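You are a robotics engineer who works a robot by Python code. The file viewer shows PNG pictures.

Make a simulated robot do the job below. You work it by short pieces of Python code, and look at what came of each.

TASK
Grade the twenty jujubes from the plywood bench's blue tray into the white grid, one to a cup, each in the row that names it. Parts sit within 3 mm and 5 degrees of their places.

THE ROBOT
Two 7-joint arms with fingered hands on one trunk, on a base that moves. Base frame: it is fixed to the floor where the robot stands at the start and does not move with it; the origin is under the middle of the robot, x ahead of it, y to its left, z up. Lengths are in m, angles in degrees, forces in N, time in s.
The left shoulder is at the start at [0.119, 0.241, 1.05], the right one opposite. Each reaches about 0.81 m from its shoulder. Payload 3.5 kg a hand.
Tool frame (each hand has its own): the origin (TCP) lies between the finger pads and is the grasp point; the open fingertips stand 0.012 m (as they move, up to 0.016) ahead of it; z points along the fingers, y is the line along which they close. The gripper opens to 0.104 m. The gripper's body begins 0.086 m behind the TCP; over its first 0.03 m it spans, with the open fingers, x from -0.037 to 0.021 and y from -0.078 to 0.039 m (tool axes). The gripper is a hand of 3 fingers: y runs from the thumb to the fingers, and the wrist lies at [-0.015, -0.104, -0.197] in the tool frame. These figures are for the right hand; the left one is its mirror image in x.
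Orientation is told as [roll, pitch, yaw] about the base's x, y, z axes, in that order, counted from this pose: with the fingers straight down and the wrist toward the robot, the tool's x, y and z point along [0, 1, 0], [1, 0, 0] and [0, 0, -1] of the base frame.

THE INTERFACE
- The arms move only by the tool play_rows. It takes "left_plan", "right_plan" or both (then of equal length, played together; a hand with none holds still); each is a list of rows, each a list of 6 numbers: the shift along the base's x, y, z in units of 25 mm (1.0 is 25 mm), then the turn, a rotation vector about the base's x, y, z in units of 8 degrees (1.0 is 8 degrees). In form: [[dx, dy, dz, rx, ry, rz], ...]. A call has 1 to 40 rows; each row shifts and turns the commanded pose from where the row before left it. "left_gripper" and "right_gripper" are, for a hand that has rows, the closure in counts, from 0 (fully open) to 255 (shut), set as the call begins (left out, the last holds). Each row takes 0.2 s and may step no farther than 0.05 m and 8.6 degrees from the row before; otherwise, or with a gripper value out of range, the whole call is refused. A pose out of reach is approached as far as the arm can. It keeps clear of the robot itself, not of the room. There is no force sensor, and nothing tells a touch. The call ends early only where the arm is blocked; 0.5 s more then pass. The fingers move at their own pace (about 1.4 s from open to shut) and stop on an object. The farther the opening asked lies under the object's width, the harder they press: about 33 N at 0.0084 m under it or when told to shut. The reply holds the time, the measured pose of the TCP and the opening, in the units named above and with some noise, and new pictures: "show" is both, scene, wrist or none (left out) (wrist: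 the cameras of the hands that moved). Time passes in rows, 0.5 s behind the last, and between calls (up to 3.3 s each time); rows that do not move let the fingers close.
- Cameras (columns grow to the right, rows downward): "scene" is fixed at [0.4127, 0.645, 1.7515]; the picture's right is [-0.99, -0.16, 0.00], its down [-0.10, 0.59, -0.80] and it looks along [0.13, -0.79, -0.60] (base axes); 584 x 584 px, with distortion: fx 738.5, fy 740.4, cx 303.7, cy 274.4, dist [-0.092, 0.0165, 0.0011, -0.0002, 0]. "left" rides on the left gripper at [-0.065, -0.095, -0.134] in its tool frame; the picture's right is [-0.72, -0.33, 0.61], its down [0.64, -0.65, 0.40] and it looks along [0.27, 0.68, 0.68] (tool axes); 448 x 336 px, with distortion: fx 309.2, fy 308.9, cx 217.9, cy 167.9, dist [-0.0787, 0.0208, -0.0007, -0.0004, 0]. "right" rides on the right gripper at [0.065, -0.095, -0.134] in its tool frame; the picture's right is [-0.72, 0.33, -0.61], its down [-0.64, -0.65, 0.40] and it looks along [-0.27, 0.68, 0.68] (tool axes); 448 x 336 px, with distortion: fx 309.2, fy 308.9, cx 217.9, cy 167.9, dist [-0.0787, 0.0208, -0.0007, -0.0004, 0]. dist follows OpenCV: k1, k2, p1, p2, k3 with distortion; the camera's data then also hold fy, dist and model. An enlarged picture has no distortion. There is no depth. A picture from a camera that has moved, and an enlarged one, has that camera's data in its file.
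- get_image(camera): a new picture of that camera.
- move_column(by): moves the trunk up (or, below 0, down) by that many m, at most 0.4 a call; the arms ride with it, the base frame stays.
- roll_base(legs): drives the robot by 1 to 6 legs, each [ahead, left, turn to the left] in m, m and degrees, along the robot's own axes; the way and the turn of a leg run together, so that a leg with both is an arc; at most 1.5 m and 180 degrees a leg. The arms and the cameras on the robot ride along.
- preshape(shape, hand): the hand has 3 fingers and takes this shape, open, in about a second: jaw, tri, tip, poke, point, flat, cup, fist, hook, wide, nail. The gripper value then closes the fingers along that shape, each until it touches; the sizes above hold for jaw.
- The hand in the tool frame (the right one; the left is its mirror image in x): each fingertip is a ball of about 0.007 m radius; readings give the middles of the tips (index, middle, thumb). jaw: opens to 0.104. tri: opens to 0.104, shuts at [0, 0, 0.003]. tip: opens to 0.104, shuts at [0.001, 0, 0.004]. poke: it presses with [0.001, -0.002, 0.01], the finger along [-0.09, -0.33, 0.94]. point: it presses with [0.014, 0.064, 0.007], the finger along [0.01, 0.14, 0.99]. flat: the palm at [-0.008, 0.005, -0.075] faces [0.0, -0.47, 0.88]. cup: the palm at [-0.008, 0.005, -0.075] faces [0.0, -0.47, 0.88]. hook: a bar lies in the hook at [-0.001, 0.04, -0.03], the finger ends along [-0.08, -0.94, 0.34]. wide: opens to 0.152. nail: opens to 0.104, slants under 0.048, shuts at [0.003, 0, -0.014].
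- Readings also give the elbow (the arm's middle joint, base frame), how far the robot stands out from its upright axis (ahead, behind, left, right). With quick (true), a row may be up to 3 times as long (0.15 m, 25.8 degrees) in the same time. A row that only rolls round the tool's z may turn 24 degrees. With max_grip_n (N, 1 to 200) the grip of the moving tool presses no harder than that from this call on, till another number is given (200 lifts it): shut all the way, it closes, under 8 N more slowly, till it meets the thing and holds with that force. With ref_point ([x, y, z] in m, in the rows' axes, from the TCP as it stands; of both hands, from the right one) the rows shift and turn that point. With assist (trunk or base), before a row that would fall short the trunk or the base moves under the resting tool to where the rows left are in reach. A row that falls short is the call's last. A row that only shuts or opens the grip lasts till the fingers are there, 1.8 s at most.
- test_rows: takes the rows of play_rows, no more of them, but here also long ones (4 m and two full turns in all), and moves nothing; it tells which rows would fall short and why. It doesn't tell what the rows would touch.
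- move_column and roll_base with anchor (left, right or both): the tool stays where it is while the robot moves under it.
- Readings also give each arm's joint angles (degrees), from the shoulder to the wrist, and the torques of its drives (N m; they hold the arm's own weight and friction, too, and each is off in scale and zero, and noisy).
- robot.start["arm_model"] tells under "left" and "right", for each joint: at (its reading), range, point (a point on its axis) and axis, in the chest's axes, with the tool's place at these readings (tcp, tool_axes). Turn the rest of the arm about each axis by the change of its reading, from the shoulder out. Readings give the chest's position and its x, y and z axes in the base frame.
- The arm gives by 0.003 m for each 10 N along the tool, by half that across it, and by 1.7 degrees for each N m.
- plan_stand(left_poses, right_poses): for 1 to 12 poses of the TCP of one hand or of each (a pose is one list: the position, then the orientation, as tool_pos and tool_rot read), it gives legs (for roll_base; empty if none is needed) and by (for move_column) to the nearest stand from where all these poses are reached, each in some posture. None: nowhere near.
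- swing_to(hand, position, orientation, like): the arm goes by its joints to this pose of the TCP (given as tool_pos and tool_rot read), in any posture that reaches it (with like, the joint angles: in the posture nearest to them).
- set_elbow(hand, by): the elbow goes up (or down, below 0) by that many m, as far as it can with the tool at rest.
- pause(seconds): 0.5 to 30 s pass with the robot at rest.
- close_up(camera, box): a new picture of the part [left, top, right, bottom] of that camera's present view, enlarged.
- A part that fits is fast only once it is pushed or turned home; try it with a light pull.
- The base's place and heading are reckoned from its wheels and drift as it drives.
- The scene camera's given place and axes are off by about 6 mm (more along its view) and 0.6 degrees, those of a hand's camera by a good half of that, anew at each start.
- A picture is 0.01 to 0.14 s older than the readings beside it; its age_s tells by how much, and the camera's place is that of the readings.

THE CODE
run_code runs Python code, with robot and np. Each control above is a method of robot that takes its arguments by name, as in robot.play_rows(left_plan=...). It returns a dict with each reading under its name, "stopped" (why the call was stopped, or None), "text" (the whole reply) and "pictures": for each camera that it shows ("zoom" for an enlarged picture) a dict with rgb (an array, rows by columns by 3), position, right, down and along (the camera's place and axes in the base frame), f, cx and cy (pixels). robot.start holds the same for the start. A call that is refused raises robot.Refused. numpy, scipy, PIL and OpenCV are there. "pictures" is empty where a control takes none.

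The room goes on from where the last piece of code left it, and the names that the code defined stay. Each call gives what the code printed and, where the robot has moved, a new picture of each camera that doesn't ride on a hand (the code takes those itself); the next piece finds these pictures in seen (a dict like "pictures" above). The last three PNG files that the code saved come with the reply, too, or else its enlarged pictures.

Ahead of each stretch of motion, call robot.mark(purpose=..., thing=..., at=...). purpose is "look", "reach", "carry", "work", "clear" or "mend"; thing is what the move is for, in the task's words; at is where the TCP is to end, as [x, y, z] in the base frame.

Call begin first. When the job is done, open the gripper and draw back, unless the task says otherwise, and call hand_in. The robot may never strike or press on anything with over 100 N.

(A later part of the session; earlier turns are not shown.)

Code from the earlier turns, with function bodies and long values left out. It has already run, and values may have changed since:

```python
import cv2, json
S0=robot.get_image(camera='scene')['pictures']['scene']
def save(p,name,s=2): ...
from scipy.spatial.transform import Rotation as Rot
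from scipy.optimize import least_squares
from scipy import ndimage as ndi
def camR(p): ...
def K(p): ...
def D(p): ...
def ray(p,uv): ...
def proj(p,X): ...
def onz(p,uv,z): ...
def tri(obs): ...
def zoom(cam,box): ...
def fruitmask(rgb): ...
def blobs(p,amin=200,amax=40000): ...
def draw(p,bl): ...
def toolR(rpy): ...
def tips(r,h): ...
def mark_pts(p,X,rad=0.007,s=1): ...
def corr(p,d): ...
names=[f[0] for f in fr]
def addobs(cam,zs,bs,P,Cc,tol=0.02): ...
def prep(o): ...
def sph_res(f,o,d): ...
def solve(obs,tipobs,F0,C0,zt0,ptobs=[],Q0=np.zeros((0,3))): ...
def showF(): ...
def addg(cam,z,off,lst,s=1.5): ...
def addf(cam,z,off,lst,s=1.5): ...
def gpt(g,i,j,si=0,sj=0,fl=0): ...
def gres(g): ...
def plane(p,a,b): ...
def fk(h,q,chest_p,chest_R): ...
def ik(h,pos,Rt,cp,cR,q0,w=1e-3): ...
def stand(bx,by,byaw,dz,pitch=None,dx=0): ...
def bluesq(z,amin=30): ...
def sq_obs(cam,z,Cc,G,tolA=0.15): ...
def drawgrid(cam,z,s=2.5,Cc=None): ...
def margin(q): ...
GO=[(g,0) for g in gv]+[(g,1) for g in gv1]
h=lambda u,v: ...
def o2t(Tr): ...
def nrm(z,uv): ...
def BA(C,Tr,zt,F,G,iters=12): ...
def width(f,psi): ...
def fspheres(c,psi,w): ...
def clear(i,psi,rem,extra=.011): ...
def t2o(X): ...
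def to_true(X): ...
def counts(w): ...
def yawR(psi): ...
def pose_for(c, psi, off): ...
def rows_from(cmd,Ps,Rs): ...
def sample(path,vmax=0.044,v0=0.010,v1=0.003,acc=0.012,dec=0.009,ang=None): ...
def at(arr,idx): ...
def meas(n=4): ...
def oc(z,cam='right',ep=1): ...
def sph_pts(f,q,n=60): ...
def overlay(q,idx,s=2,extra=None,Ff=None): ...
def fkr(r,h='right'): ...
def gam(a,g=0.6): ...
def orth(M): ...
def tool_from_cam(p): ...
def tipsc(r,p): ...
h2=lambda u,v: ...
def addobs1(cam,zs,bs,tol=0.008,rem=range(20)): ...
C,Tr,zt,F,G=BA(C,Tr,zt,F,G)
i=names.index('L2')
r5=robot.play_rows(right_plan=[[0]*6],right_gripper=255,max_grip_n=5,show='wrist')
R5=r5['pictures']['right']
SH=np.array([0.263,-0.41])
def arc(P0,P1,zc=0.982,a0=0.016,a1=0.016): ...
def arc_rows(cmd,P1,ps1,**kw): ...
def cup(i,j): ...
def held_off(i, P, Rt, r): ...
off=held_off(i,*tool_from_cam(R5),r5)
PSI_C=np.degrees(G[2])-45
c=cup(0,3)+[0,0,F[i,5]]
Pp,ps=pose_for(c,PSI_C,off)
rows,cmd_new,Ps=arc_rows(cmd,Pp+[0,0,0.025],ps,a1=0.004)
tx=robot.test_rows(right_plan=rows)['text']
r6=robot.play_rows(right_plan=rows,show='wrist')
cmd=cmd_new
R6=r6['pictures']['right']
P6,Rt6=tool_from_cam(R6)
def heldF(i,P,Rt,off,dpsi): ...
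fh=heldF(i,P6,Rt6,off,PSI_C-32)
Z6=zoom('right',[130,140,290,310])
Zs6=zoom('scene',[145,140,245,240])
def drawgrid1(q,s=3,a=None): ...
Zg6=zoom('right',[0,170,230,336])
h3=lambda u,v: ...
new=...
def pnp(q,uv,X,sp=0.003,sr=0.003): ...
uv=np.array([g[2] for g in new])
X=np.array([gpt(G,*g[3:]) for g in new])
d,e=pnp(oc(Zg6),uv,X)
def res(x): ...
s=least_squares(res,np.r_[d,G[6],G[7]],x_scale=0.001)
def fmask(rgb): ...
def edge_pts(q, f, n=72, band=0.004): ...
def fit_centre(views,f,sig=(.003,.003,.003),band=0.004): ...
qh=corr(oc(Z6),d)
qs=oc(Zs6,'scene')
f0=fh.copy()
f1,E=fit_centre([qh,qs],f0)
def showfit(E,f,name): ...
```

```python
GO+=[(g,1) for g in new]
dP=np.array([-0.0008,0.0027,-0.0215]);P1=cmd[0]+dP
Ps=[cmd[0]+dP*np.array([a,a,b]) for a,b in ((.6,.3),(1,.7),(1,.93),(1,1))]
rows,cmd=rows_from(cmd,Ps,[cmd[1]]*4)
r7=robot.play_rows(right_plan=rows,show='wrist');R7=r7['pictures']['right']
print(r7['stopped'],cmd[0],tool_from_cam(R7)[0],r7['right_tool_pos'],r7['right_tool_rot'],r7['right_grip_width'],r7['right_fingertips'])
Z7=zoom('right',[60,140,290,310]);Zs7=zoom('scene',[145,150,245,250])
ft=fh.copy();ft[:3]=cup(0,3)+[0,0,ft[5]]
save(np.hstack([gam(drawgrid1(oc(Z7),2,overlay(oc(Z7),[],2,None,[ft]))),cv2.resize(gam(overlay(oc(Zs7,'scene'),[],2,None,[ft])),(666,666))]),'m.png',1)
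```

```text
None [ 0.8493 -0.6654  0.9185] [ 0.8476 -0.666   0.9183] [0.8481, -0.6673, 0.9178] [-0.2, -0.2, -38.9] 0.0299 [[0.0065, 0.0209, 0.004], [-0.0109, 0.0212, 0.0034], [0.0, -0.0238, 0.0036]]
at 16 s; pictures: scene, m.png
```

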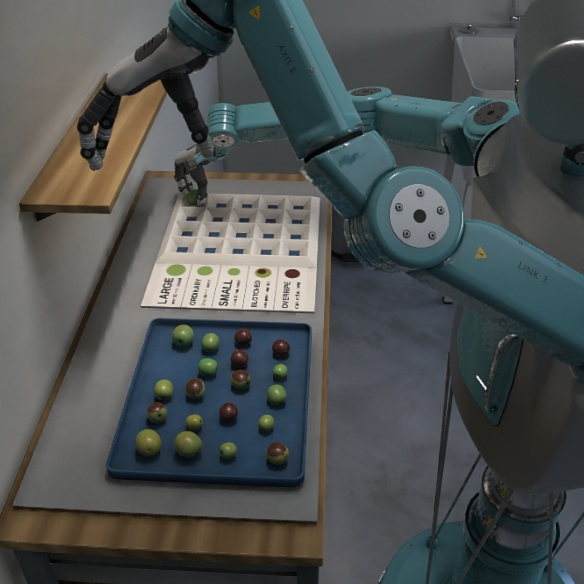

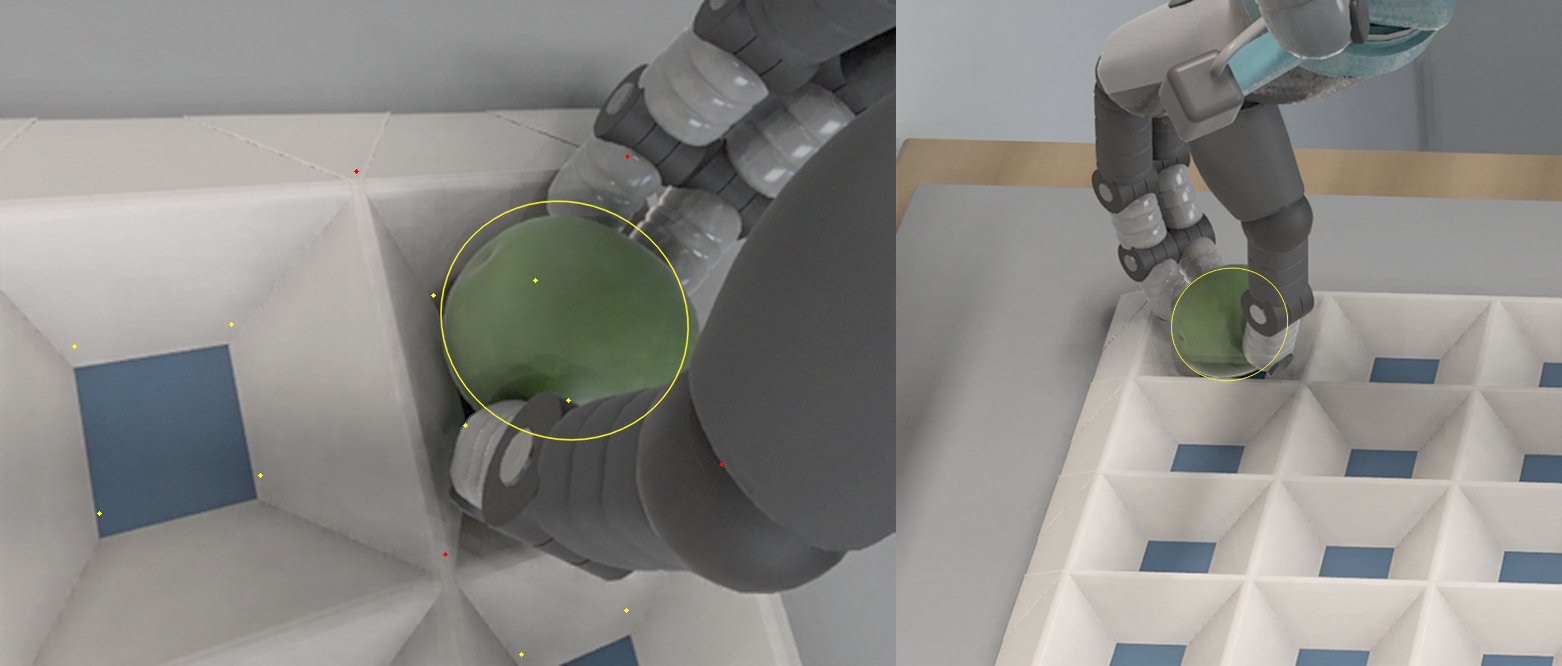

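```python
h2=lambda u,v:((u+.5)/2-.5,(v+.5)/2-.5)
new7=[('right',Z7,h2(u_,v_),i_,j_,0,0,0) for i_,j_,u_,v_ in [(0,3,359,186),(1,3,448,578)]]
new7+=[('right',Z7,h2(u_,v_),i_+.5,j_+.5,si,sj,1) for i_,j_,si,sj,u_,v_ in [(0,2,-1,-1,74,367),(0,2,-1,1,228,344),(0,2,1,1,257,498),(0,2,1,-1,100,538),(1,3,-1,1,631,635)]]
GO+=[(g,1) for g in new7]
robot.mark(purpose='clear',thing='large jujube',at=[float(x) for x in cmd[0]])
r8=robot.play_rows(right_plan=[[0]*6],right_gripper=counts(0.047),show='wrist');R8=r8['pictures']['right']
print(r8['time_s'],r8['stopped'],r8['right_grip_width'],r8['right_fingertips'],r8['right_tool_pos'])
Z8=zoom('right',[60,140,290,310]);Zs8=zoom('scene',[145,150,245,250])
Gold=G.copy();print(t2o(cup(0,3)),t2o(cup(4,0)))
C,Tr,zt,F,G=BA(C,Tr,zt,F,G);print(C,Tr,zt,G,t2o(cup(0,3)),t2o(cup(4,0)))
print('implied by placement',cmd[0]+cmd[1]@off-[0,0,0.018+0.001])
ft[:3]=cup(0,3)+[0,0,ft[5]]
save(np.hstack([gam(drawgrid1(oc(Z8),2,overlay(oc(Z8),[],2,None,[ft]))),cv2.resize(gam(overlay(oc(Zs8,'scene'),[],2,None,[ft])),(666,666))]),'m.png',1)
```

```text
17.3 None 0.0482 [[0.0062, 0.0309, 0.0033], [-0.0113, 0.0292, 0.0044], [0.0, -0.0328, 0.0024]] [0.8483, -0.6667, 0.9193]
[ 0.8498 -0.6698  0.8912] [ 0.6083 -0.5268  0.8912]
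rms [0.3, 0.57, 0.63, 0.89, 0.63, 0.77, 0.34, 0.47, 0.59, 0.75]
sd T [0.0007 0.0007 0.0016] zt 0.0006793954189239019 G [0.001  0.0008 0.0019 0.0001 0.0001 0.0007 0.0008 0.0001]
nuis mm/mrad [[ 0.  -0.   0.  -0.  -0.  -0. ]
 [-0.  -0.   0.  -0.1  0.2 -0.3]
 [-0.2 -0.1  0.5 -0.5  0.1  0.9]
 [ 0.3  0.1 -0.3  1.  -2.9  0.6]
 [ 0.1  0.1 -0.3  1.3 -0.1 -0. ]
 [-0.2 -0.   0.2 -0.7  1.4 -0.3]
 [ 0.1 -0.2 -0.  -0.9 -0.5 -0.9]
 [ 0.1  0.1 -0.3  0.3 -0.  -0.1]
 [-1.6 -0.1  0.  -0.3  1.4 -0.1]
 [ 0.3 -0.   0.2 -0.2 -0.5  0.1]]
{'scene': array([-0.0023,  0.0097, -0.0029,  0.0031, -0.0143, -0.0013]), 'left': array([ 0.0021, -0.0014,  0.0007,  0.002 , -0.0064, -0.0022]), 'right': array([-0.0005,  0.0019, -0.0005,  0.0048, -0.0076, -0.0028])} [-0.0016  0.0005  0.0057] 0.8949146529154608 [ 0.7261 -0.5965  0.1093  0.0561  0.056   0.9063  0.8928  0.0106] [ 0.8467 -0.6692  0.8928] [ 0.6061 -0.5252  0.8928]
implied by placement [ 0.849  -0.6671  0.8938]
at 17 s; pictures: scene, m.png
```

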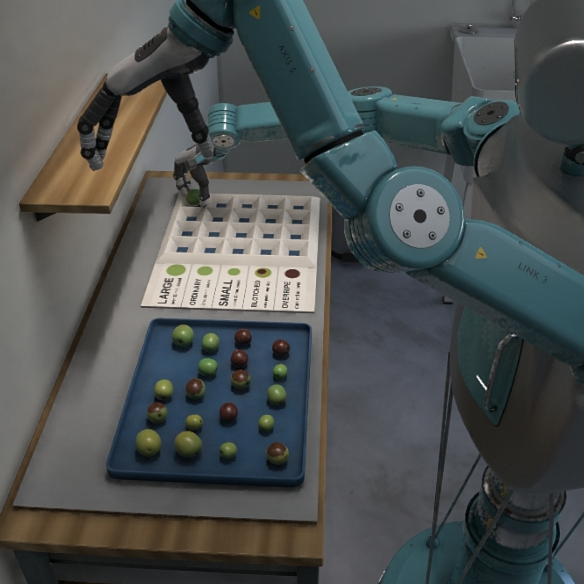

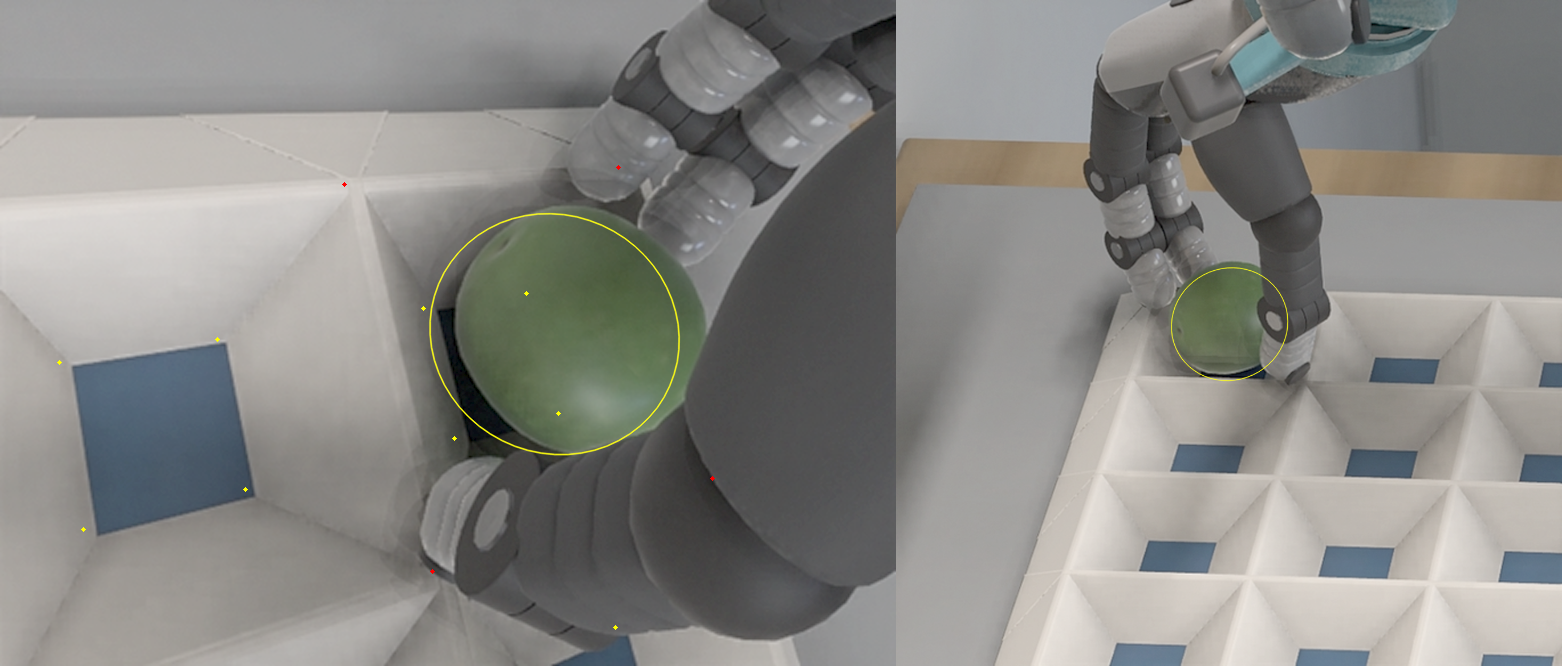

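```python
Z9=zoom('right',[60,140,290,310]);Zs9=zoom('scene',[145,150,245,250])
save(np.hstack([gam(drawgrid1(oc(Z9),2,overlay(oc(Z9),[],2,None,[ft]))),cv2.resize(gam(overlay(oc(Zs9,'scene'),[],2,None,[ft])),(666,666))]),'m.png',1)
print(Z8['position'],Z9['position'],Z7['position'])
```

```text
[ 0.8133 -0.556   1.0541] [ 0.8135 -0.5561  1.0544] [ 0.8148 -0.5548  1.0523]
at 19 s; pictures: m.png
```

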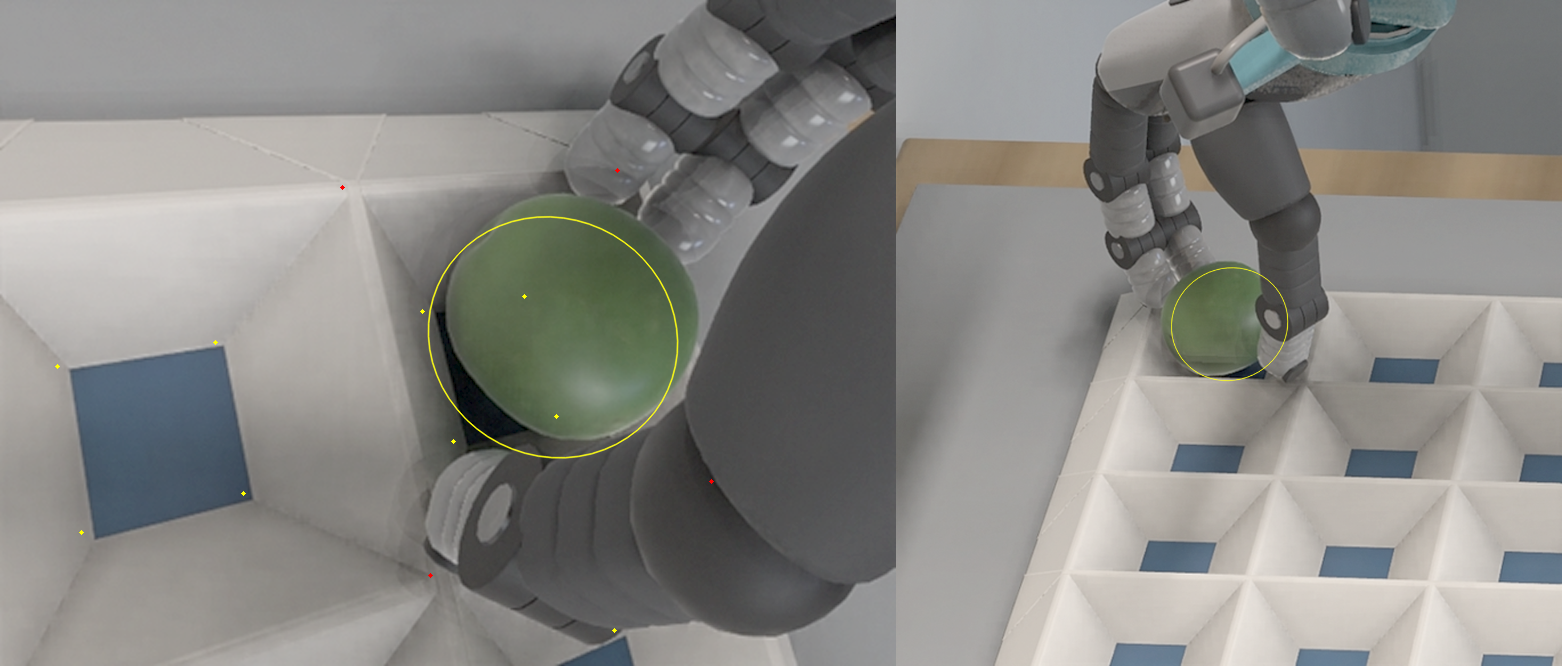

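```python
def fmask(rgb):
    a=cv2.GaussianBlur(rgb.astype(np.float32),(0,0),1.0);R,Gc,B=a[...,0],a[...,1],a[...,2]
    return ((Gc>1.13*B+1)&(Gc>0.97*R))|(R>1.3*B+2)
def fit_centre(views,f,sig=(.004,.004,.003),band=0.005,free_yaw=True,its=3):
    f=f.copy();c0=f[:3].copy();y0=f[3]
    for it in range(its):
        E=[(q,edge_pts(q,f,band=band)) for q in views];Dd=[(q['position'],ray(q,e)) for q,e in E if len(e)>3]
        def res(x):
            g=f.copy();g[:4]=x[:4]
            return np.concatenate([(sph_res(g,o,d)+x[4+k])/0.0005 for k,(o,d) in enumerate(Dd)]+[(x[:3]-c0)/np.array(sig),[(x[3]-y0)/(0.5 if free_yaw else .01)],(x[4:]-.0003)/.0002])
        x=least_squares(res,np.r_[f[:4],[.0003]*len(Dd)],loss='cauchy',x_scale=np.r_[.001,.001,.001,.2,[.001]*len(Dd)]).x;f[:4]=x[:4]
    return f,E
def auto_pnp(q):
    # floor-square corners found near their predicted places
    a=cv2.GaussianBlur(q['rgb'].astype(np.float32),(0,0),0.8)
    m=((a[...,2]>1.22*a[...,0]+1)&(a[...,2]>a[...,1])).astype(np.float32)
    pts=[];A=[];Bq=[]
    d=np.zeros(6)
    for it in range(2):
        qq=corr(q,d);pts=[];A=[];Bq=[]
        for i in range(5):
            for j in range(4):
                cs=[gpt(G,i+.5,j+.5,a_,b_,1) for a_,b_ in ((-1,-1),(-1,1),(1,1),(1,-1))];cc=cup(i,j)
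                v=cc-qq['position']
                if v@qq['along']/np.linalg.norm(v)<0.65: continue
                for k in range(4):
                    p0,p1=cs[k],cs[(k+1)%4];nn=(p0+p1)/2-cc;nn/=np.linalg.norm(nn)
                    for w in (.25,.5,.75):
                        b=0.005 if it==0 else 0.002
                        t=np.linspace(-b,b,41);U=proj(qq,p0+(p1-p0)*w+t[:,None]*nn)
                        vv=ndi.map_coordinates(m,[U[:,1],U[:,0]],order=1,cval=-1)
                        if vv.min()<0 or vv[0]<.5 or vv[-1]>.5 or (np.abs(np.diff(vv>.5))).sum()!=1: continue
                        px=np.array([ndi.map_coordinates(a[...,c],[U[:,1],U[:,0]],order=1) for c in range(3)]).T
                        if px[-1,0]<2*px[0,0] or px[-1,1]>px[-1,0]*1.03: continue
                        g=np.diff(px[:,0]);kk=int(g.argmax());lo,hi=max(0,kk-4),min(40,kk+5)
                        km=(np.arange(lo,hi)*np.maximum(g[lo:hi],0)).sum()/np.maximum(g[lo:hi],0).sum()+.5
                        pts.append(at(U,[km])[0]);A.append(p0);Bq.append(p1)
        if len(pts)<6: return None,0,0
        pts=np.array(pts);A=np.array(A);Bq=np.array(Bq)
        def res(d):
            qq=corr(q,d);ua,ub=proj(qq,A),proj(qq,Bq);e=ub-ua;e/=np.linalg.norm(e,axis=1,keepdims=True)
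            return np.r_[(e[:,0]*(pts-ua)[:,1]-e[:,1]*(pts-ua)[:,0])/1.0,d[:3]/.0012,d[3:]/.003]
        s=least_squares(res,d,x_scale=.001,loss='soft_l1');d=s.x
    return d,len(pts),float(np.median(np.abs(res(d)[:-6])))
d,n,e=auto_pnp(oc(Z9));print(d,n,e)
f9,E=fit_centre([corr(oc(Z9),d),oc(Zs9,'scene')],ft+np.array([.002,-.002,0,0,0,0]),sig=(.004,.004,.0007))
print((f9[:3]-ft[:3])*1000,np.degrees(f9[3]-ft[3]));showfit(E,f9,'m.png')
d,n,e=auto_pnp(oc(Z7));print(d,n,e)
f7,E=fit_centre([corr(oc(Z7),d),oc(Zs7,'scene')],ft)
print((f7[:3]-ft[:3])*1000,np.degrees(f7[3]-ft[3]));showfit(E,f7,'m2.png')
```

```text
[-0.0014 -0.0005  0.0001 -0.0005  0.0004 -0.0002] 12 0.8159441443885473
[ 3.7886 -2.3052  0.5165] -6.098394039604941
[ 0.0004 -0.0001  0.0002 -0.0003 -0.0008  0.0005] 13 0.6766340781008395
[0.0099 1.8545 2.1011] 2.830982235734474
at 19 s; pictures: m.png, m2.png
```

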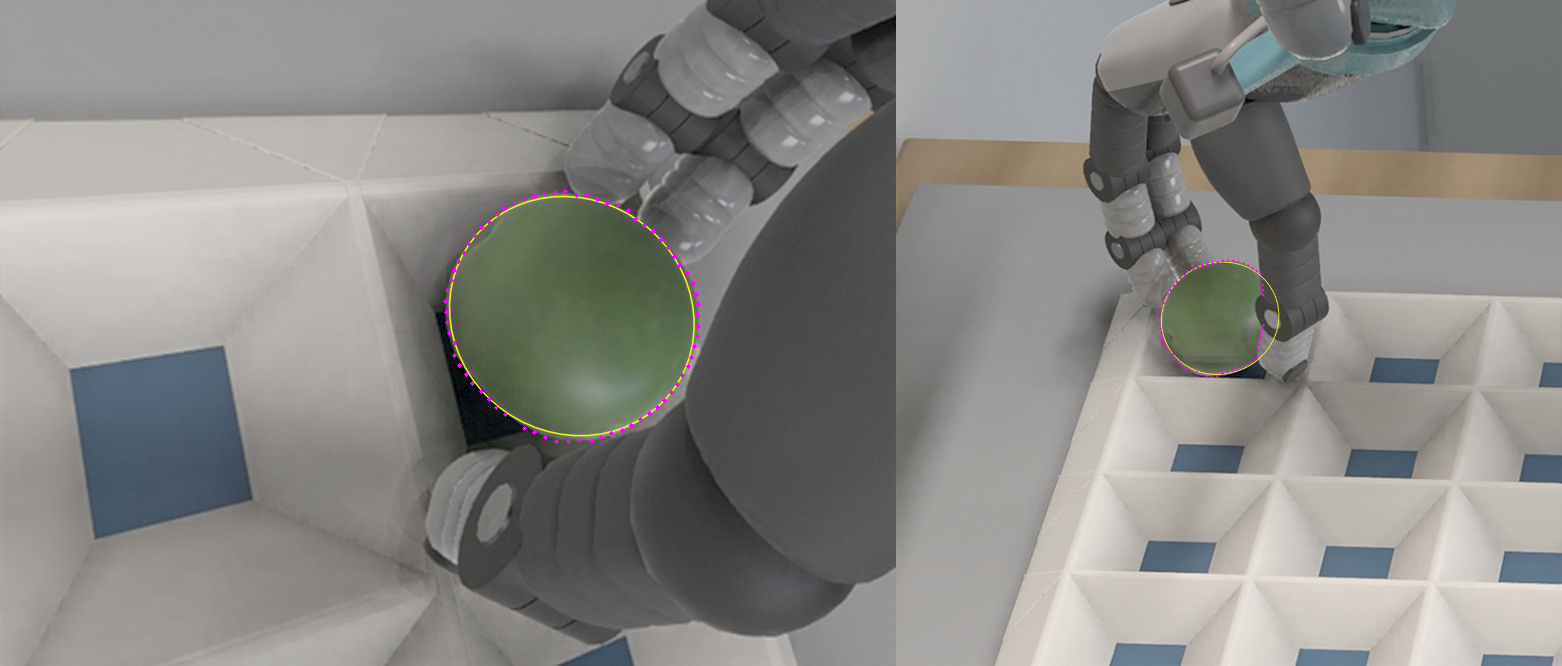

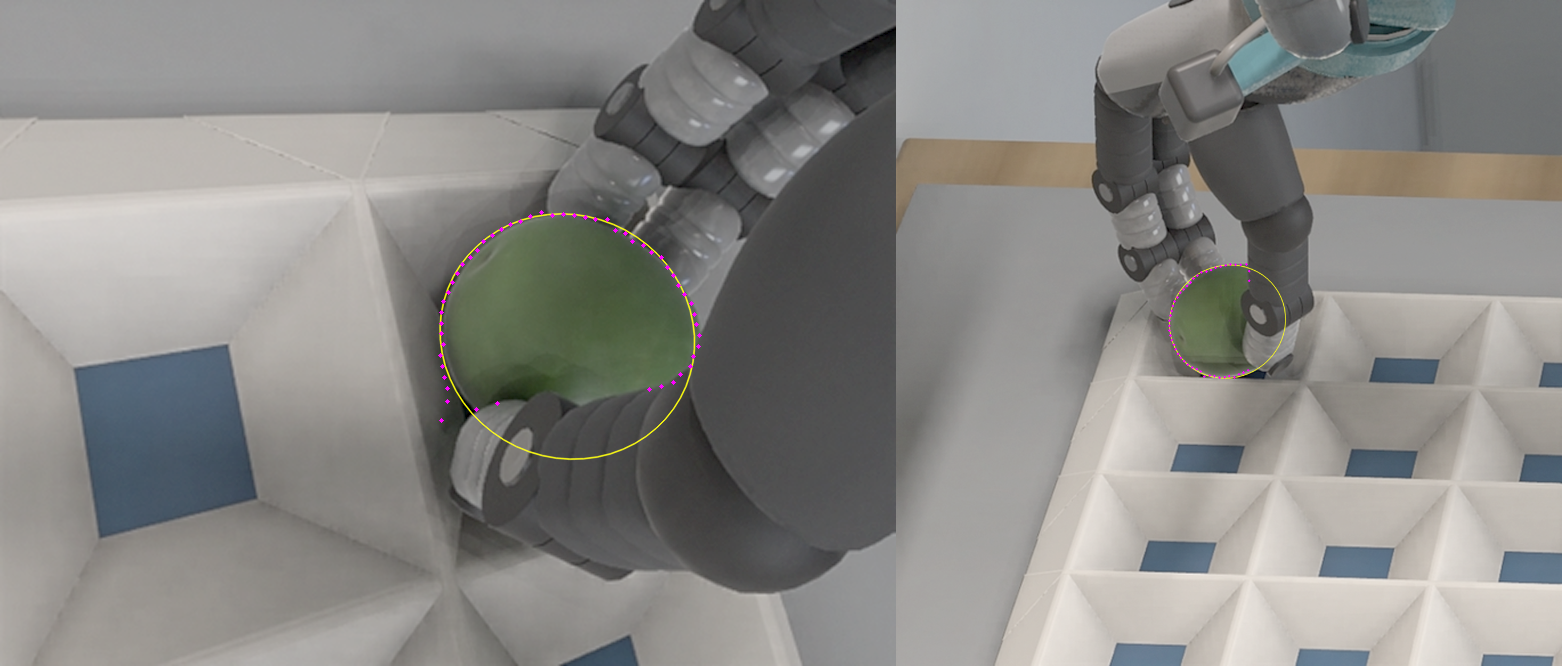

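```python
robot.mark(purpose='mend',thing='large jujube that rolled off the middle of its cup',at=[float(x) for x in cmd[0]])
rows,cmd=rows_from(cmd,[cmd[0]+[0,-0.0008,0]]*3,[cmd[1]]*3)
r10=robot.play_rows(right_plan=rows,right_gripper=counts(0.0355))
print(r10['time_s'],r10['stopped'],r10['right_grip_width'],r10['right_fingertips'],r10['right_tool_pos'])
def look_cup(ci,cj,f,name='m.png',zs=0.0007,guess=(0,0,0)):
    tgt=cup(ci,cj)+[0,0,f[5]];g=f.copy();g[:3]=tgt+guess
    u=proj(oc(S0,'scene'),tgt)[0]
    Zh=zoom('right',[40,140,290,330]);Zs_=zoom('scene',[u[0]-50,u[1]-50,u[0]+50,u[1]+50])
    d,n,e=auto_pnp(oc(Zh))
    if d is None: d=np.zeros(6)
    ff,E=fit_centre([corr(oc(Zh),d),oc(Zs_,'scene')],g,sig=(.004,.004,zs))
    print('offset mm',np.round((ff[:3]-tgt)*1000,1),'pnp',np.round(d[:3]*1000,1),n,round(e,2),[len(e_) for q,e_ in E])
    if name: showfit(E,ff,name)
    return ff[:3]-tgt
o=look_cup(0,3,ft)
```

```text
20.4 None 0.0339 [[0.0058, 0.0221, 0.0041], [-0.0112, 0.0233, 0.0033], [-0.0002, -0.0245, 0.0024]] [0.8494, -0.6681, 0.9194]
offset mm [-0.8  0.4  1. ] pnp [-0.8  0.1  1.4] 19 0.48 [54, 48]
at 20 s; pictures: scene, m.png
```

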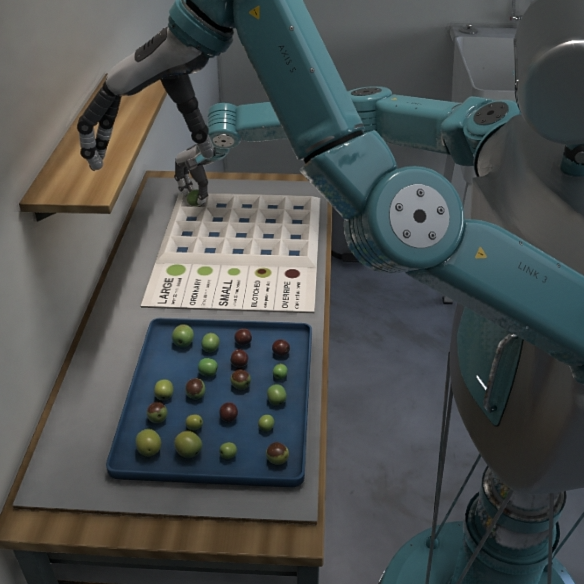

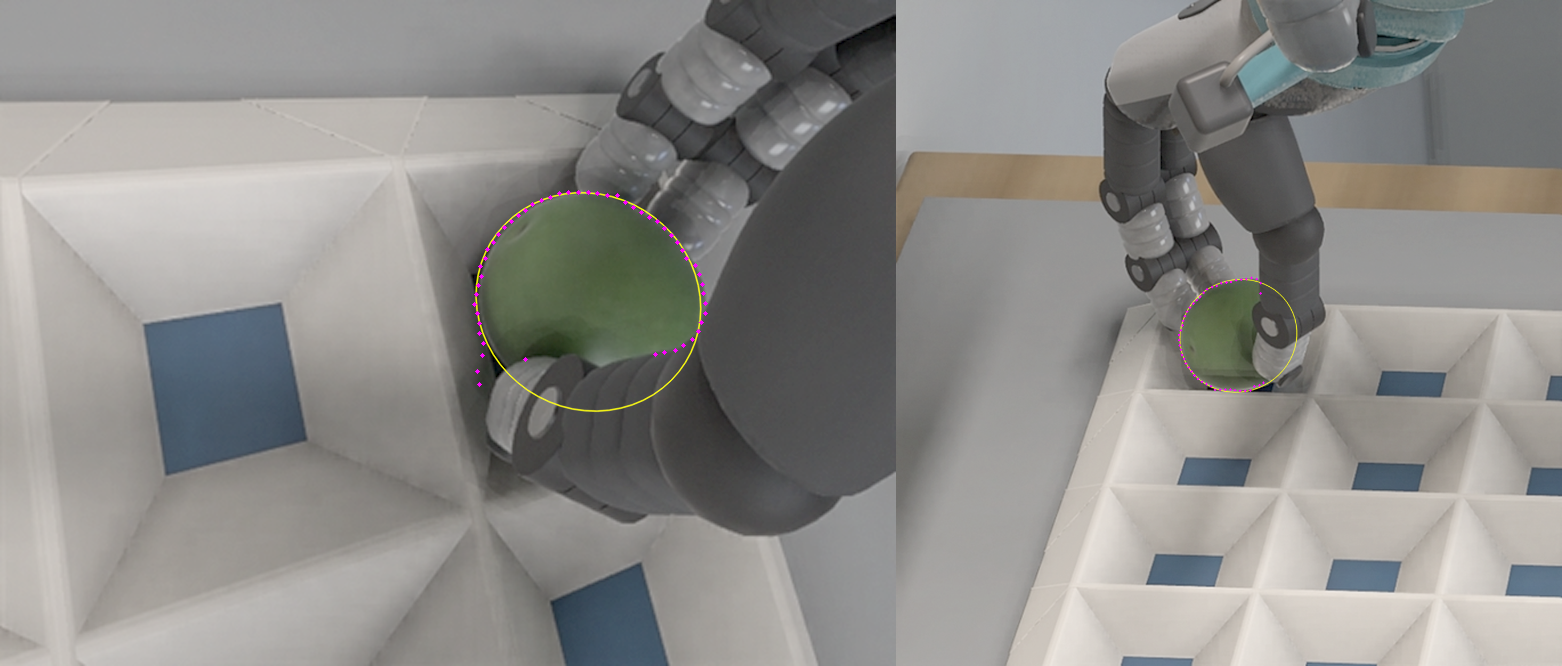

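```python
placed={'L2':(0,3,ft.copy())}
rem=[k for k in range(20) if names[k]!='L2']
state={}
def reach(name,psi,extra=0.011,above=0.0025,wopen=None,zero=1):
    global cmd
    i=names.index(name);w=width(F[i],psi)+extra if wopen is None else wopen
    Pg,ps=pose_for(F[i,:3],psi,[-0.0015,0,0.0035+above])
    rows,c,Ps=arc_rows(cmd,Pg+bias_tray,ps,a0=0.02,a1=0.022)
    rows=[[0.]*6]*zero+rows
    tx=robot.test_rows(right_plan=rows)['text'];assert 'every row is in reach' in tx,tx
    robot.mark(purpose='reach',thing=LAB[name[0]]+' jujube',at=[float(x) for x in Pg])
    r=robot.play_rows(right_plan=rows,right_gripper=counts(w),show='wrist');cmd=c
    state.update(name=name,i=i,psi=psi,r=r)
    Pc=tool_from_cam(r['pictures']['right'])[0]
    print('reach',name,'rows',len(rows),'clear',round(clear(i,psi,rem,w-width(F[i],psi))*1000),r['stopped'],'open',r['right_grip_width'],'read-cmd',np.round((np.array(r['right_tool_pos'])-c[0])*1000,1),np.round((Pc-c[0])*1000,1),r['right_tool_rot'],r['right_joint angles'])
    return r
def look_tray(name='m.png'):
    i=state['i'];r=state['r'];p=r['pictures']['right']
    u=proj(oc(S0,'scene'),F[i,:3])[0]
    Zh=zoom('right',[130,140,290,310]);Zs_=zoom('scene',[u[0]-50,u[1]-55,u[0]+50,u[1]+45])
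    tp=to_true(cmd[0]+np.array(r['right_fingertips'])@cmd[1].T)
    # fruit seen in the tool frame
    q=corr(Zh,C['right']);P,Rt=tool_from_cam(Zh)
    f=F[i].copy();f[:3]=t2o(f[:3]);ff,E=fit_centre([q],f,sig=(.004,.004,.0005),free_yaw=False)
    o=Rt.T@(ff[:3]-P);state['seen']=o
    print('fruit in tool frame mm',np.round(o*1000,1),len(E[0][1]))
    save(np.hstack([gam(overlay(q,[],2,tipsc(r,Zh),[ff])),cv2.resize(gam(overlay(oc(Zs_,'scene'),rem,2,tp)),(666,666))]),name,1)
def look_grid(name='m2.png',show=True):
    Zs_=zoom('scene',[160,175,260,275]);Zs2=zoom('scene',[225,175,325,275]);out={};ims={}
    for n,(ci,cj,f) in placed.items():
        z=Zs_ if ci<=2 else Zs2
        tgt=cup(ci,cj)+[0,0,f[5]+0.0004];g=f.copy();g[:3]=tgt
        ff,E=fit_centre([oc(z,'scene')],g,sig=(.005,.005,.0001),band=0.007);out[n]=(ff,E[0][1],ci<=2)
        o=(ff[:3]-tgt)*1000;print(n,(ci,cj),np.round(o[:2],1),'|%.1f|'%np.hypot(*o[:2]),len(E[0][1]),end='; ')
    print()
    if show:
        A=[overlay(oc(z,'scene'),[],1.5,None,[v[0] for v in out.values() if v[2]==(k==0)]) for k,z in enumerate((Zs_,Zs2))]
        save(np.hstack(A),name,1)
    return out
LAB={'L':'large','O':'ordinary','S':'small','B':'blotched','V':'overripe'};ROW={'L':0,'O':1,'S':2,'B':3,'V':4}
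bias_tray=np.array([0.0005,0,0.0003])
print([(p,round(clear(0,p,rem)*1000)) for p in range(25,76,5)])
r=reach('L1',48);look_tray();g_=look_grid()
```

```text
[(25, 5), (30, 7), (35, 10), (40, 12), (45, 15), (50, 17), (55, 20), (60, 23), (65, 25), (70, 28), (75, 30)]
reach L1 rows 18 clear 16 None open 0.0497 read-cmd [-0.6 -1.6 -0.3] [-0.9 -3.1  0.8] [-0.1, 0.0, 47.7] [68.2, 45.9, -71.0, 91.1, 63.4, -52.3, 12.3]
fruit in tool frame mm [-0.6  1.3  7.2] 72
L2 (0, 3) [-2.  -1.4] |2.5| 41;
at 25 s; pictures: scene, m.png, m2.png
```

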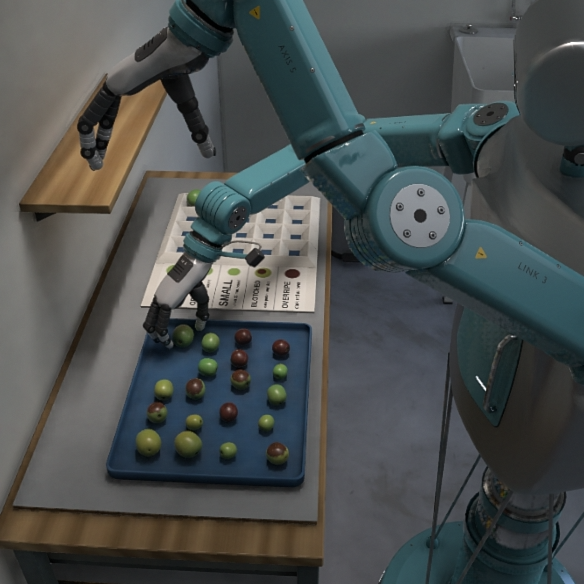

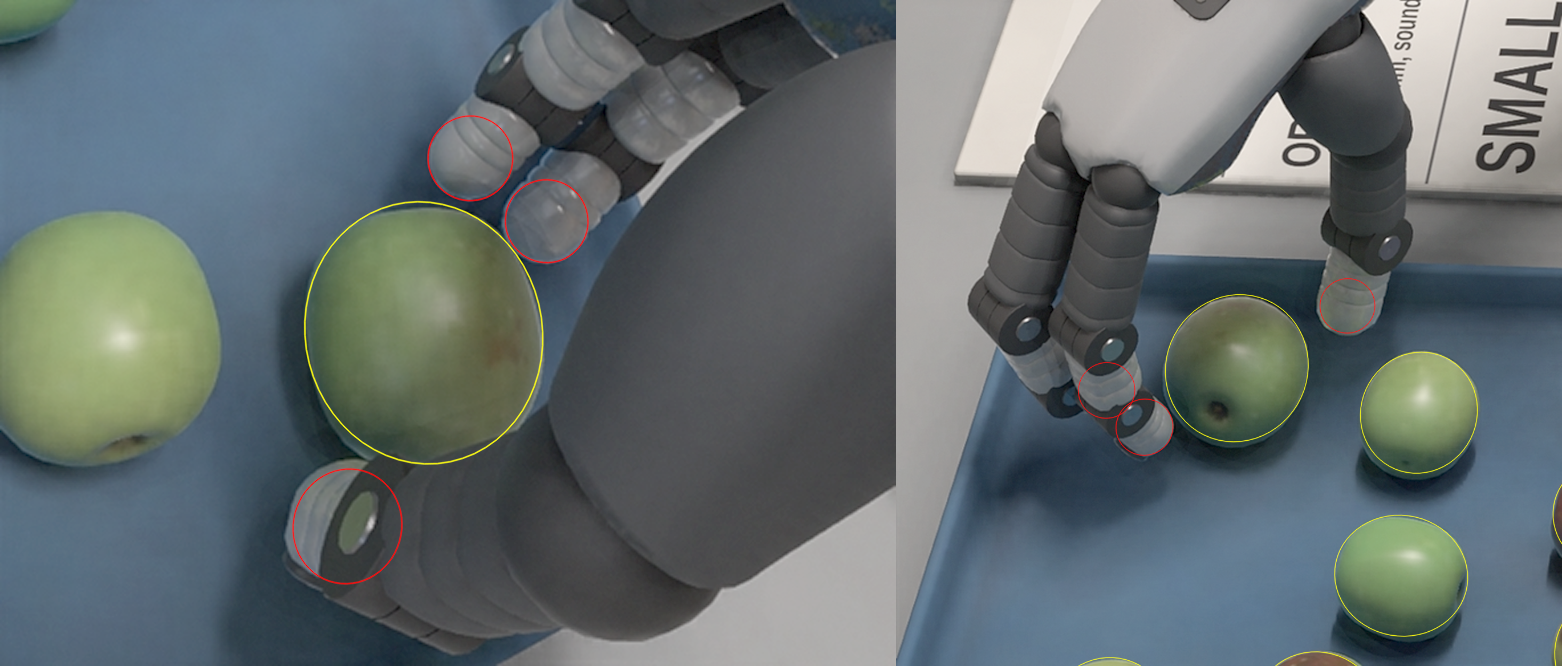

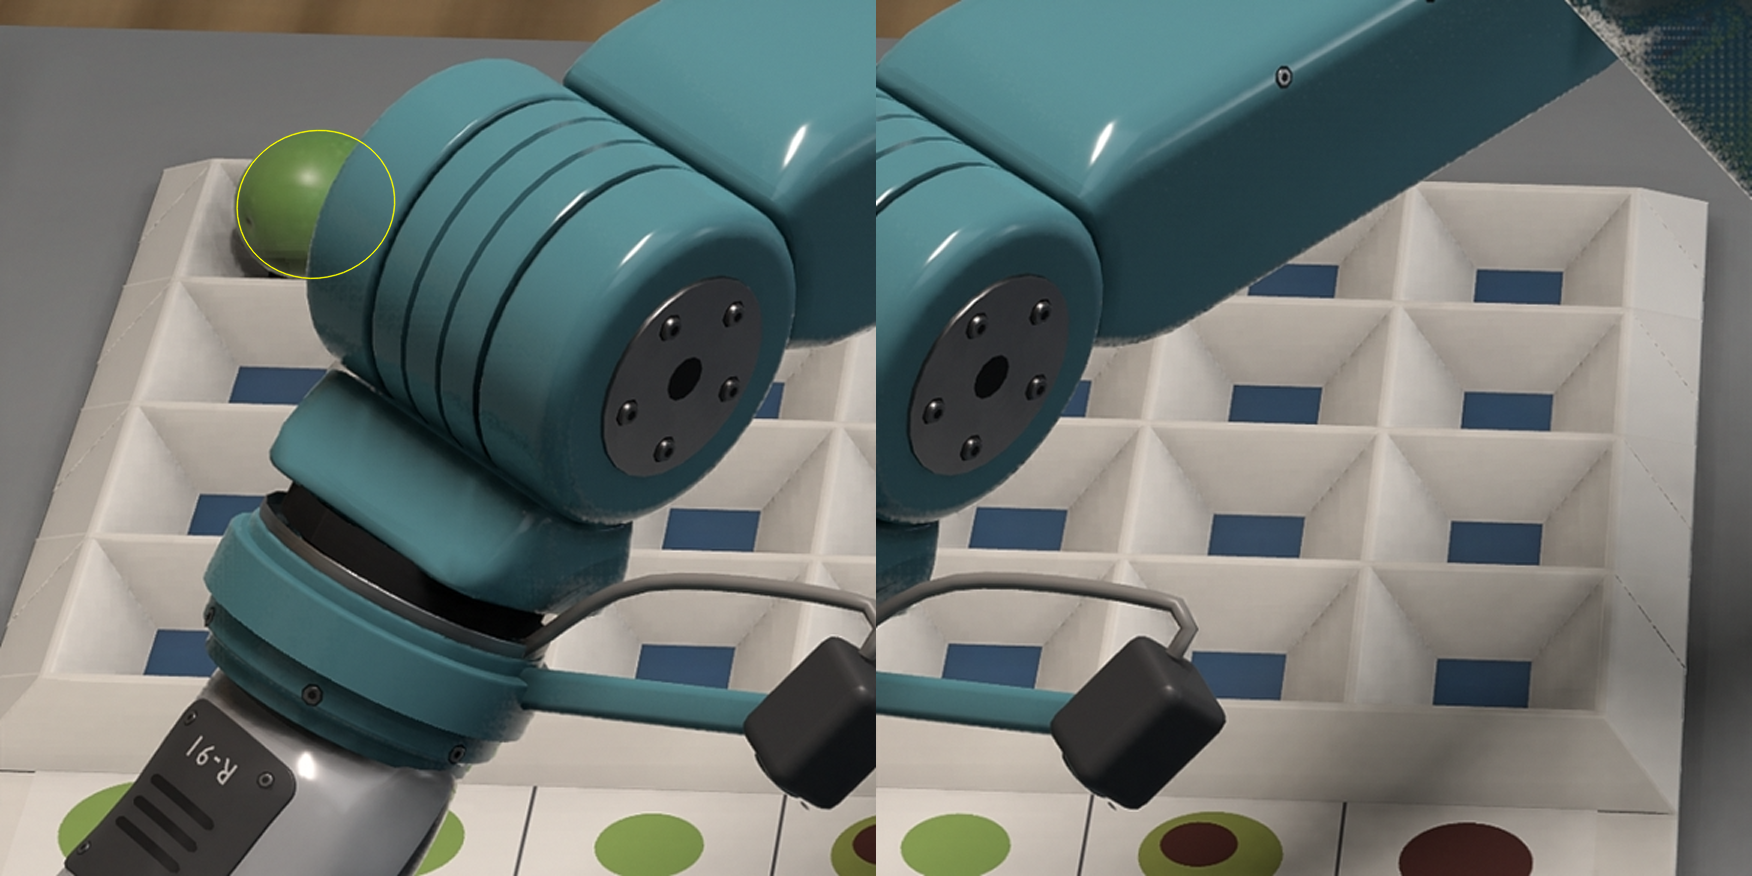

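```python
bias_grid=np.array([0.0022,0.0013,0.001])
def grip():
    r=robot.play_rows(right_plan=[[0.]*6],right_gripper=255,max_grip_n=5)
    w=width(F[state['i']],state['psi'])
    print('grip',r['right_grip_width'],'expected',round(w,4),r['right_fingertips'])
    assert abs(r['right_grip_width']-(w-0.003))<0.005,'grip width unexpected'
    return r
def carry(cj,drop=0.0003,psi_c=None):
    global cmd
    i=state['i'];n=names[i];ci=ROW[n[0]];psi_c=PSI_C if psi_c is None else psi_c
    off=cmd[1].T@(t2o(F[i,:3])-(cmd[0]-bias_tray));off[0]=0.5*off[0]+0.5*state.get('seen',off)[0];off[1]=0
    Pp,ps=pose_for(cup(ci,cj)+[0,0,F[i,5]+drop],psi_c,off)
    rows,c,Ps=arc_rows(cmd,Pp+bias_grid,ps,a0=0.016,a1=0.018)
    tx=robot.test_rows(right_plan=rows)['text'];assert 'every row is in reach' in tx,tx
    robot.mark(purpose='carry',thing=LAB[n[0]]+' jujube to the '+LAB[n[0]].upper()+' row',at=[float(x) for x in Pp])
    r=robot.play_rows(right_plan=rows,show='wrist');cmd=c
    f=F[i].copy();f[3]+=np.radians(psi_c-state['psi'])
    state.update(r=r,cup=(ci,cj),f=f,off=off)
    if i in rem: rem.remove(i)
    Pc=tool_from_cam(r['pictures']['right'])[0]
    print('carry',n,(ci,cj),'rows',len(rows),r['stopped'],'grip',r['right_grip_width'],'read-cmd',np.round((np.array(r['right_tool_pos'])-c[0])*1000,1),np.round((Pc-c[0])*1000,1),r['right_tool_rot'],r['right_joint angles'])
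    return r
def nudge(dP):
    global cmd
    rows,cmd=rows_from(cmd,[cmd[0]+np.asarray(dP)],[cmd[1]]);return robot.play_rows(right_plan=rows)
def loosen(add=0.005):
    w=state['r']['right_grip_width']+add
    robot.mark(purpose='clear',thing=LAB[state['name'][0]]+' jujube',at=[float(x) for x in cmd[0]])
    r=robot.play_rows(right_plan=[[0.]*6],right_gripper=counts(w))
    placed[state['name']]=state['cup']+(state['f'],)
    print('loosen',round(w,4),r['right_grip_width'],r['right_fingertips']);return r
grip();carry(2);o=look_cup(*state['cup'],state['f'],zs=0.002)
```

```text
grip 0.0325 expected 0.0376 [[0.0066, 0.0227, 0.0038], [-0.0111, 0.0216, 0.0043], [0.0002, -0.0247, 0.0037]]
carry L1 (0, 2) rows 17 None grip 0.0302 read-cmd [-1.3 -1.1  2.3] [-2.3 -1.9  0.7] [0.1, -0.3, -39.0] [66.8, 60.9, -66.3, 63.8, 44.7, -62.8, 65.7]
offset mm [1.5 0.4 1.5] pnp [-0.3 -0.6  0.9] 31 0.5 [54, 45]
at 31 s; pictures: scene, m.png
```

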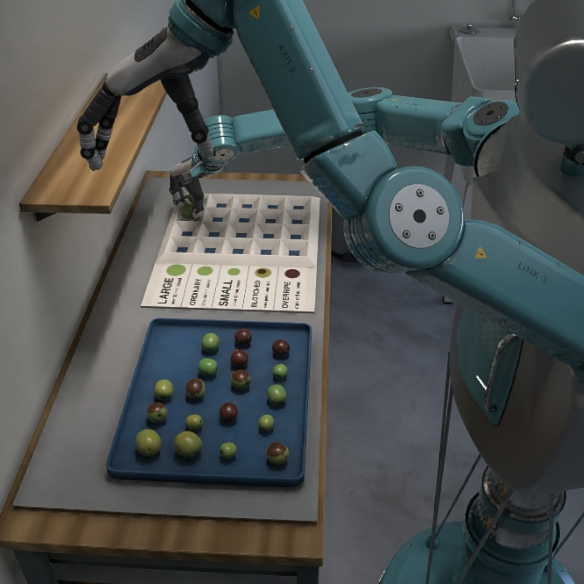

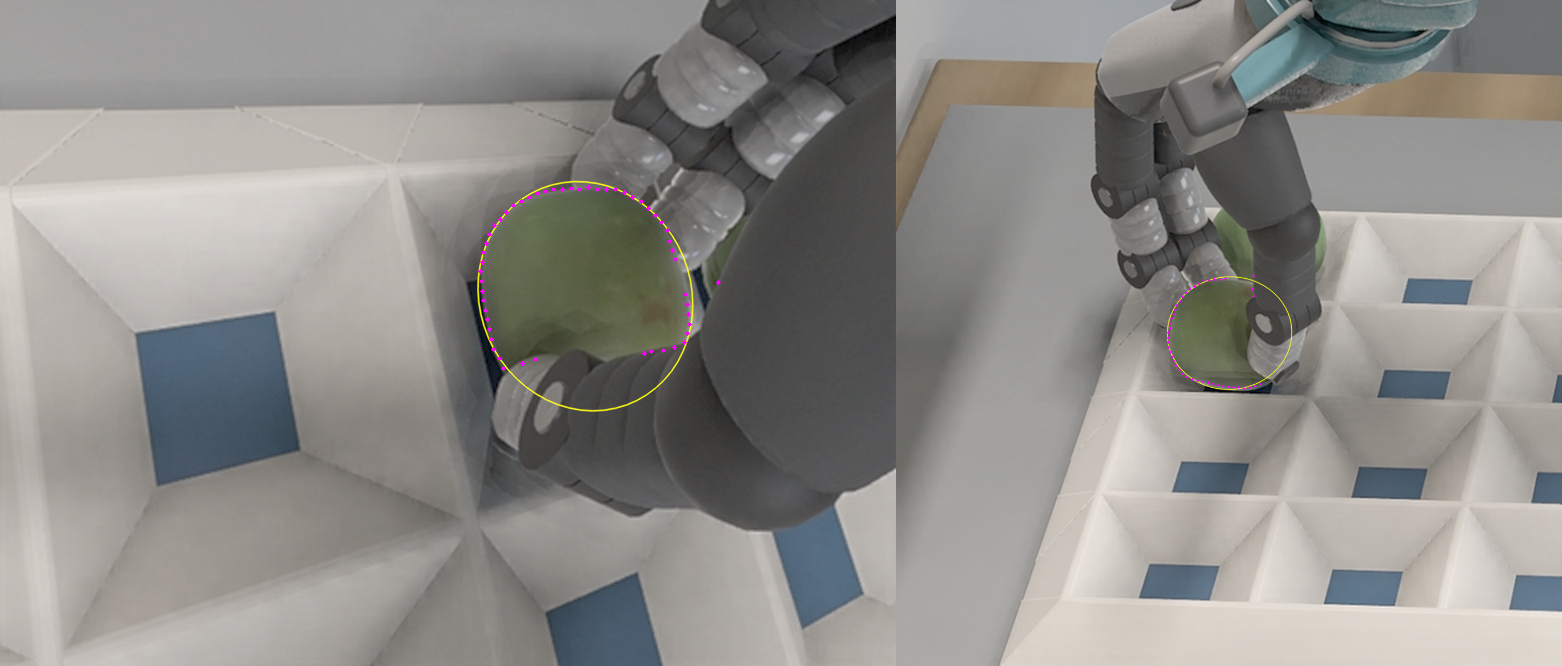

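```python
loosen(0.0055);o=look_cup(*state['cup'],state['f'],zs=0.002)
```

```text
loosen 0.0357 0.0345 [[0.006, 0.0235, 0.0043], [-0.0112, 0.0239, 0.0051], [0.0002, -0.026, 0.0031]]
offset mm [1.1 0.5 1.7] pnp [-0.3 -0.6  0.8] 30 0.49 [58, 46]
at 32 s; pictures: scene, m.png
```

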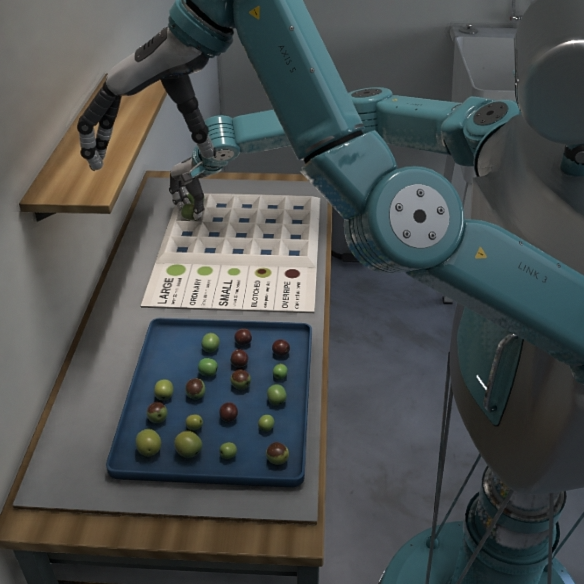

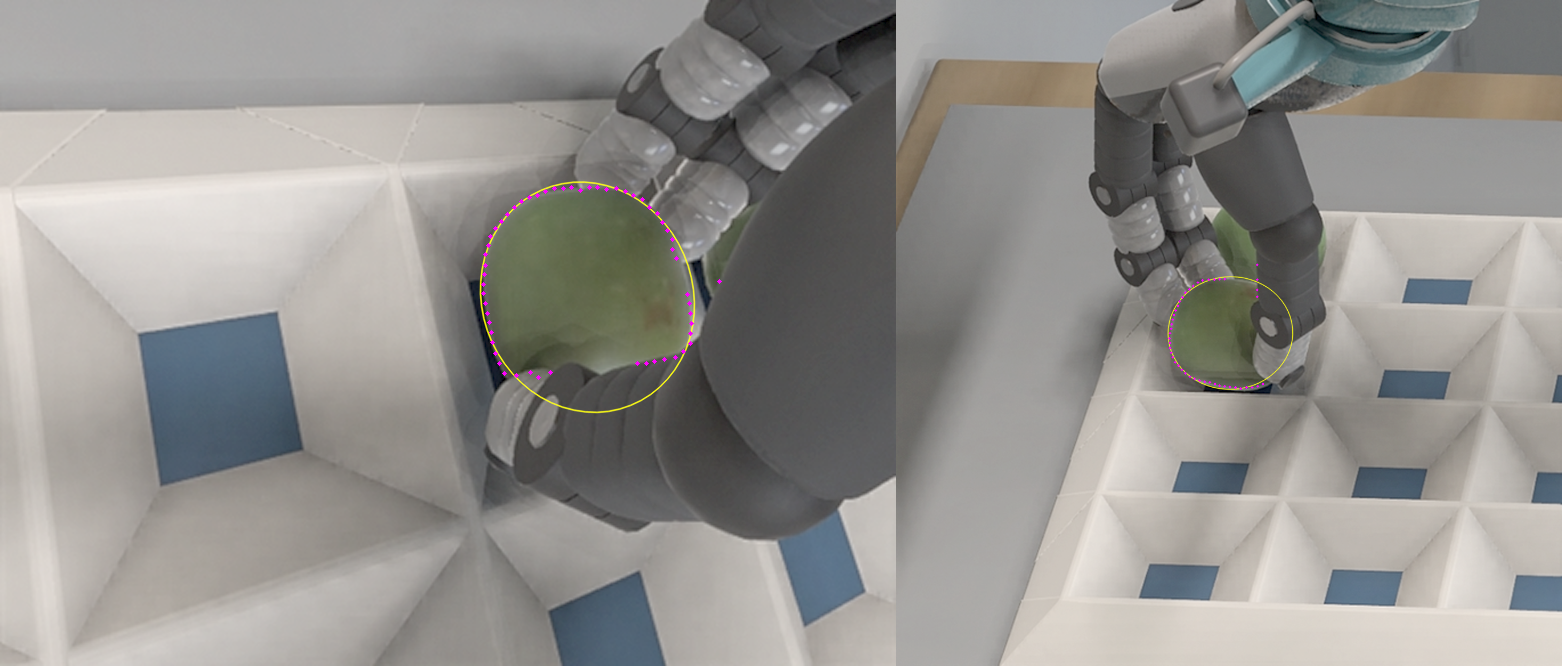

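```python
def loosen(add=0.001):
    w=width(F[state['i']],state['psi'])+add
    robot.mark(purpose='clear',thing=LAB[state['name'][0]]+' jujube',at=[float(x) for x in cmd[0]])
    r=robot.play_rows(right_plan=[[0.]*6],right_gripper=counts(w))
    placed[state['name']]=state['cup']+(state['f'],)
    print('loosen',round(w,4),r['right_grip_width'],r['right_fingertips']);return r
loosen(0.0018);o=look_cup(*state['cup'],state['f'],zs=0.002)
```

```text
loosen 0.0394 0.0391 [[0.0055, 0.027, 0.004], [-0.0109, 0.0262, 0.0041], [-0.001, -0.0279, 0.0037]]
offset mm [ 0.5 -0.2  1.9] pnp [-0.4 -0.6  0.6] 28 0.46 [59, 45]
at 33 s; pictures: scene, m.png
```

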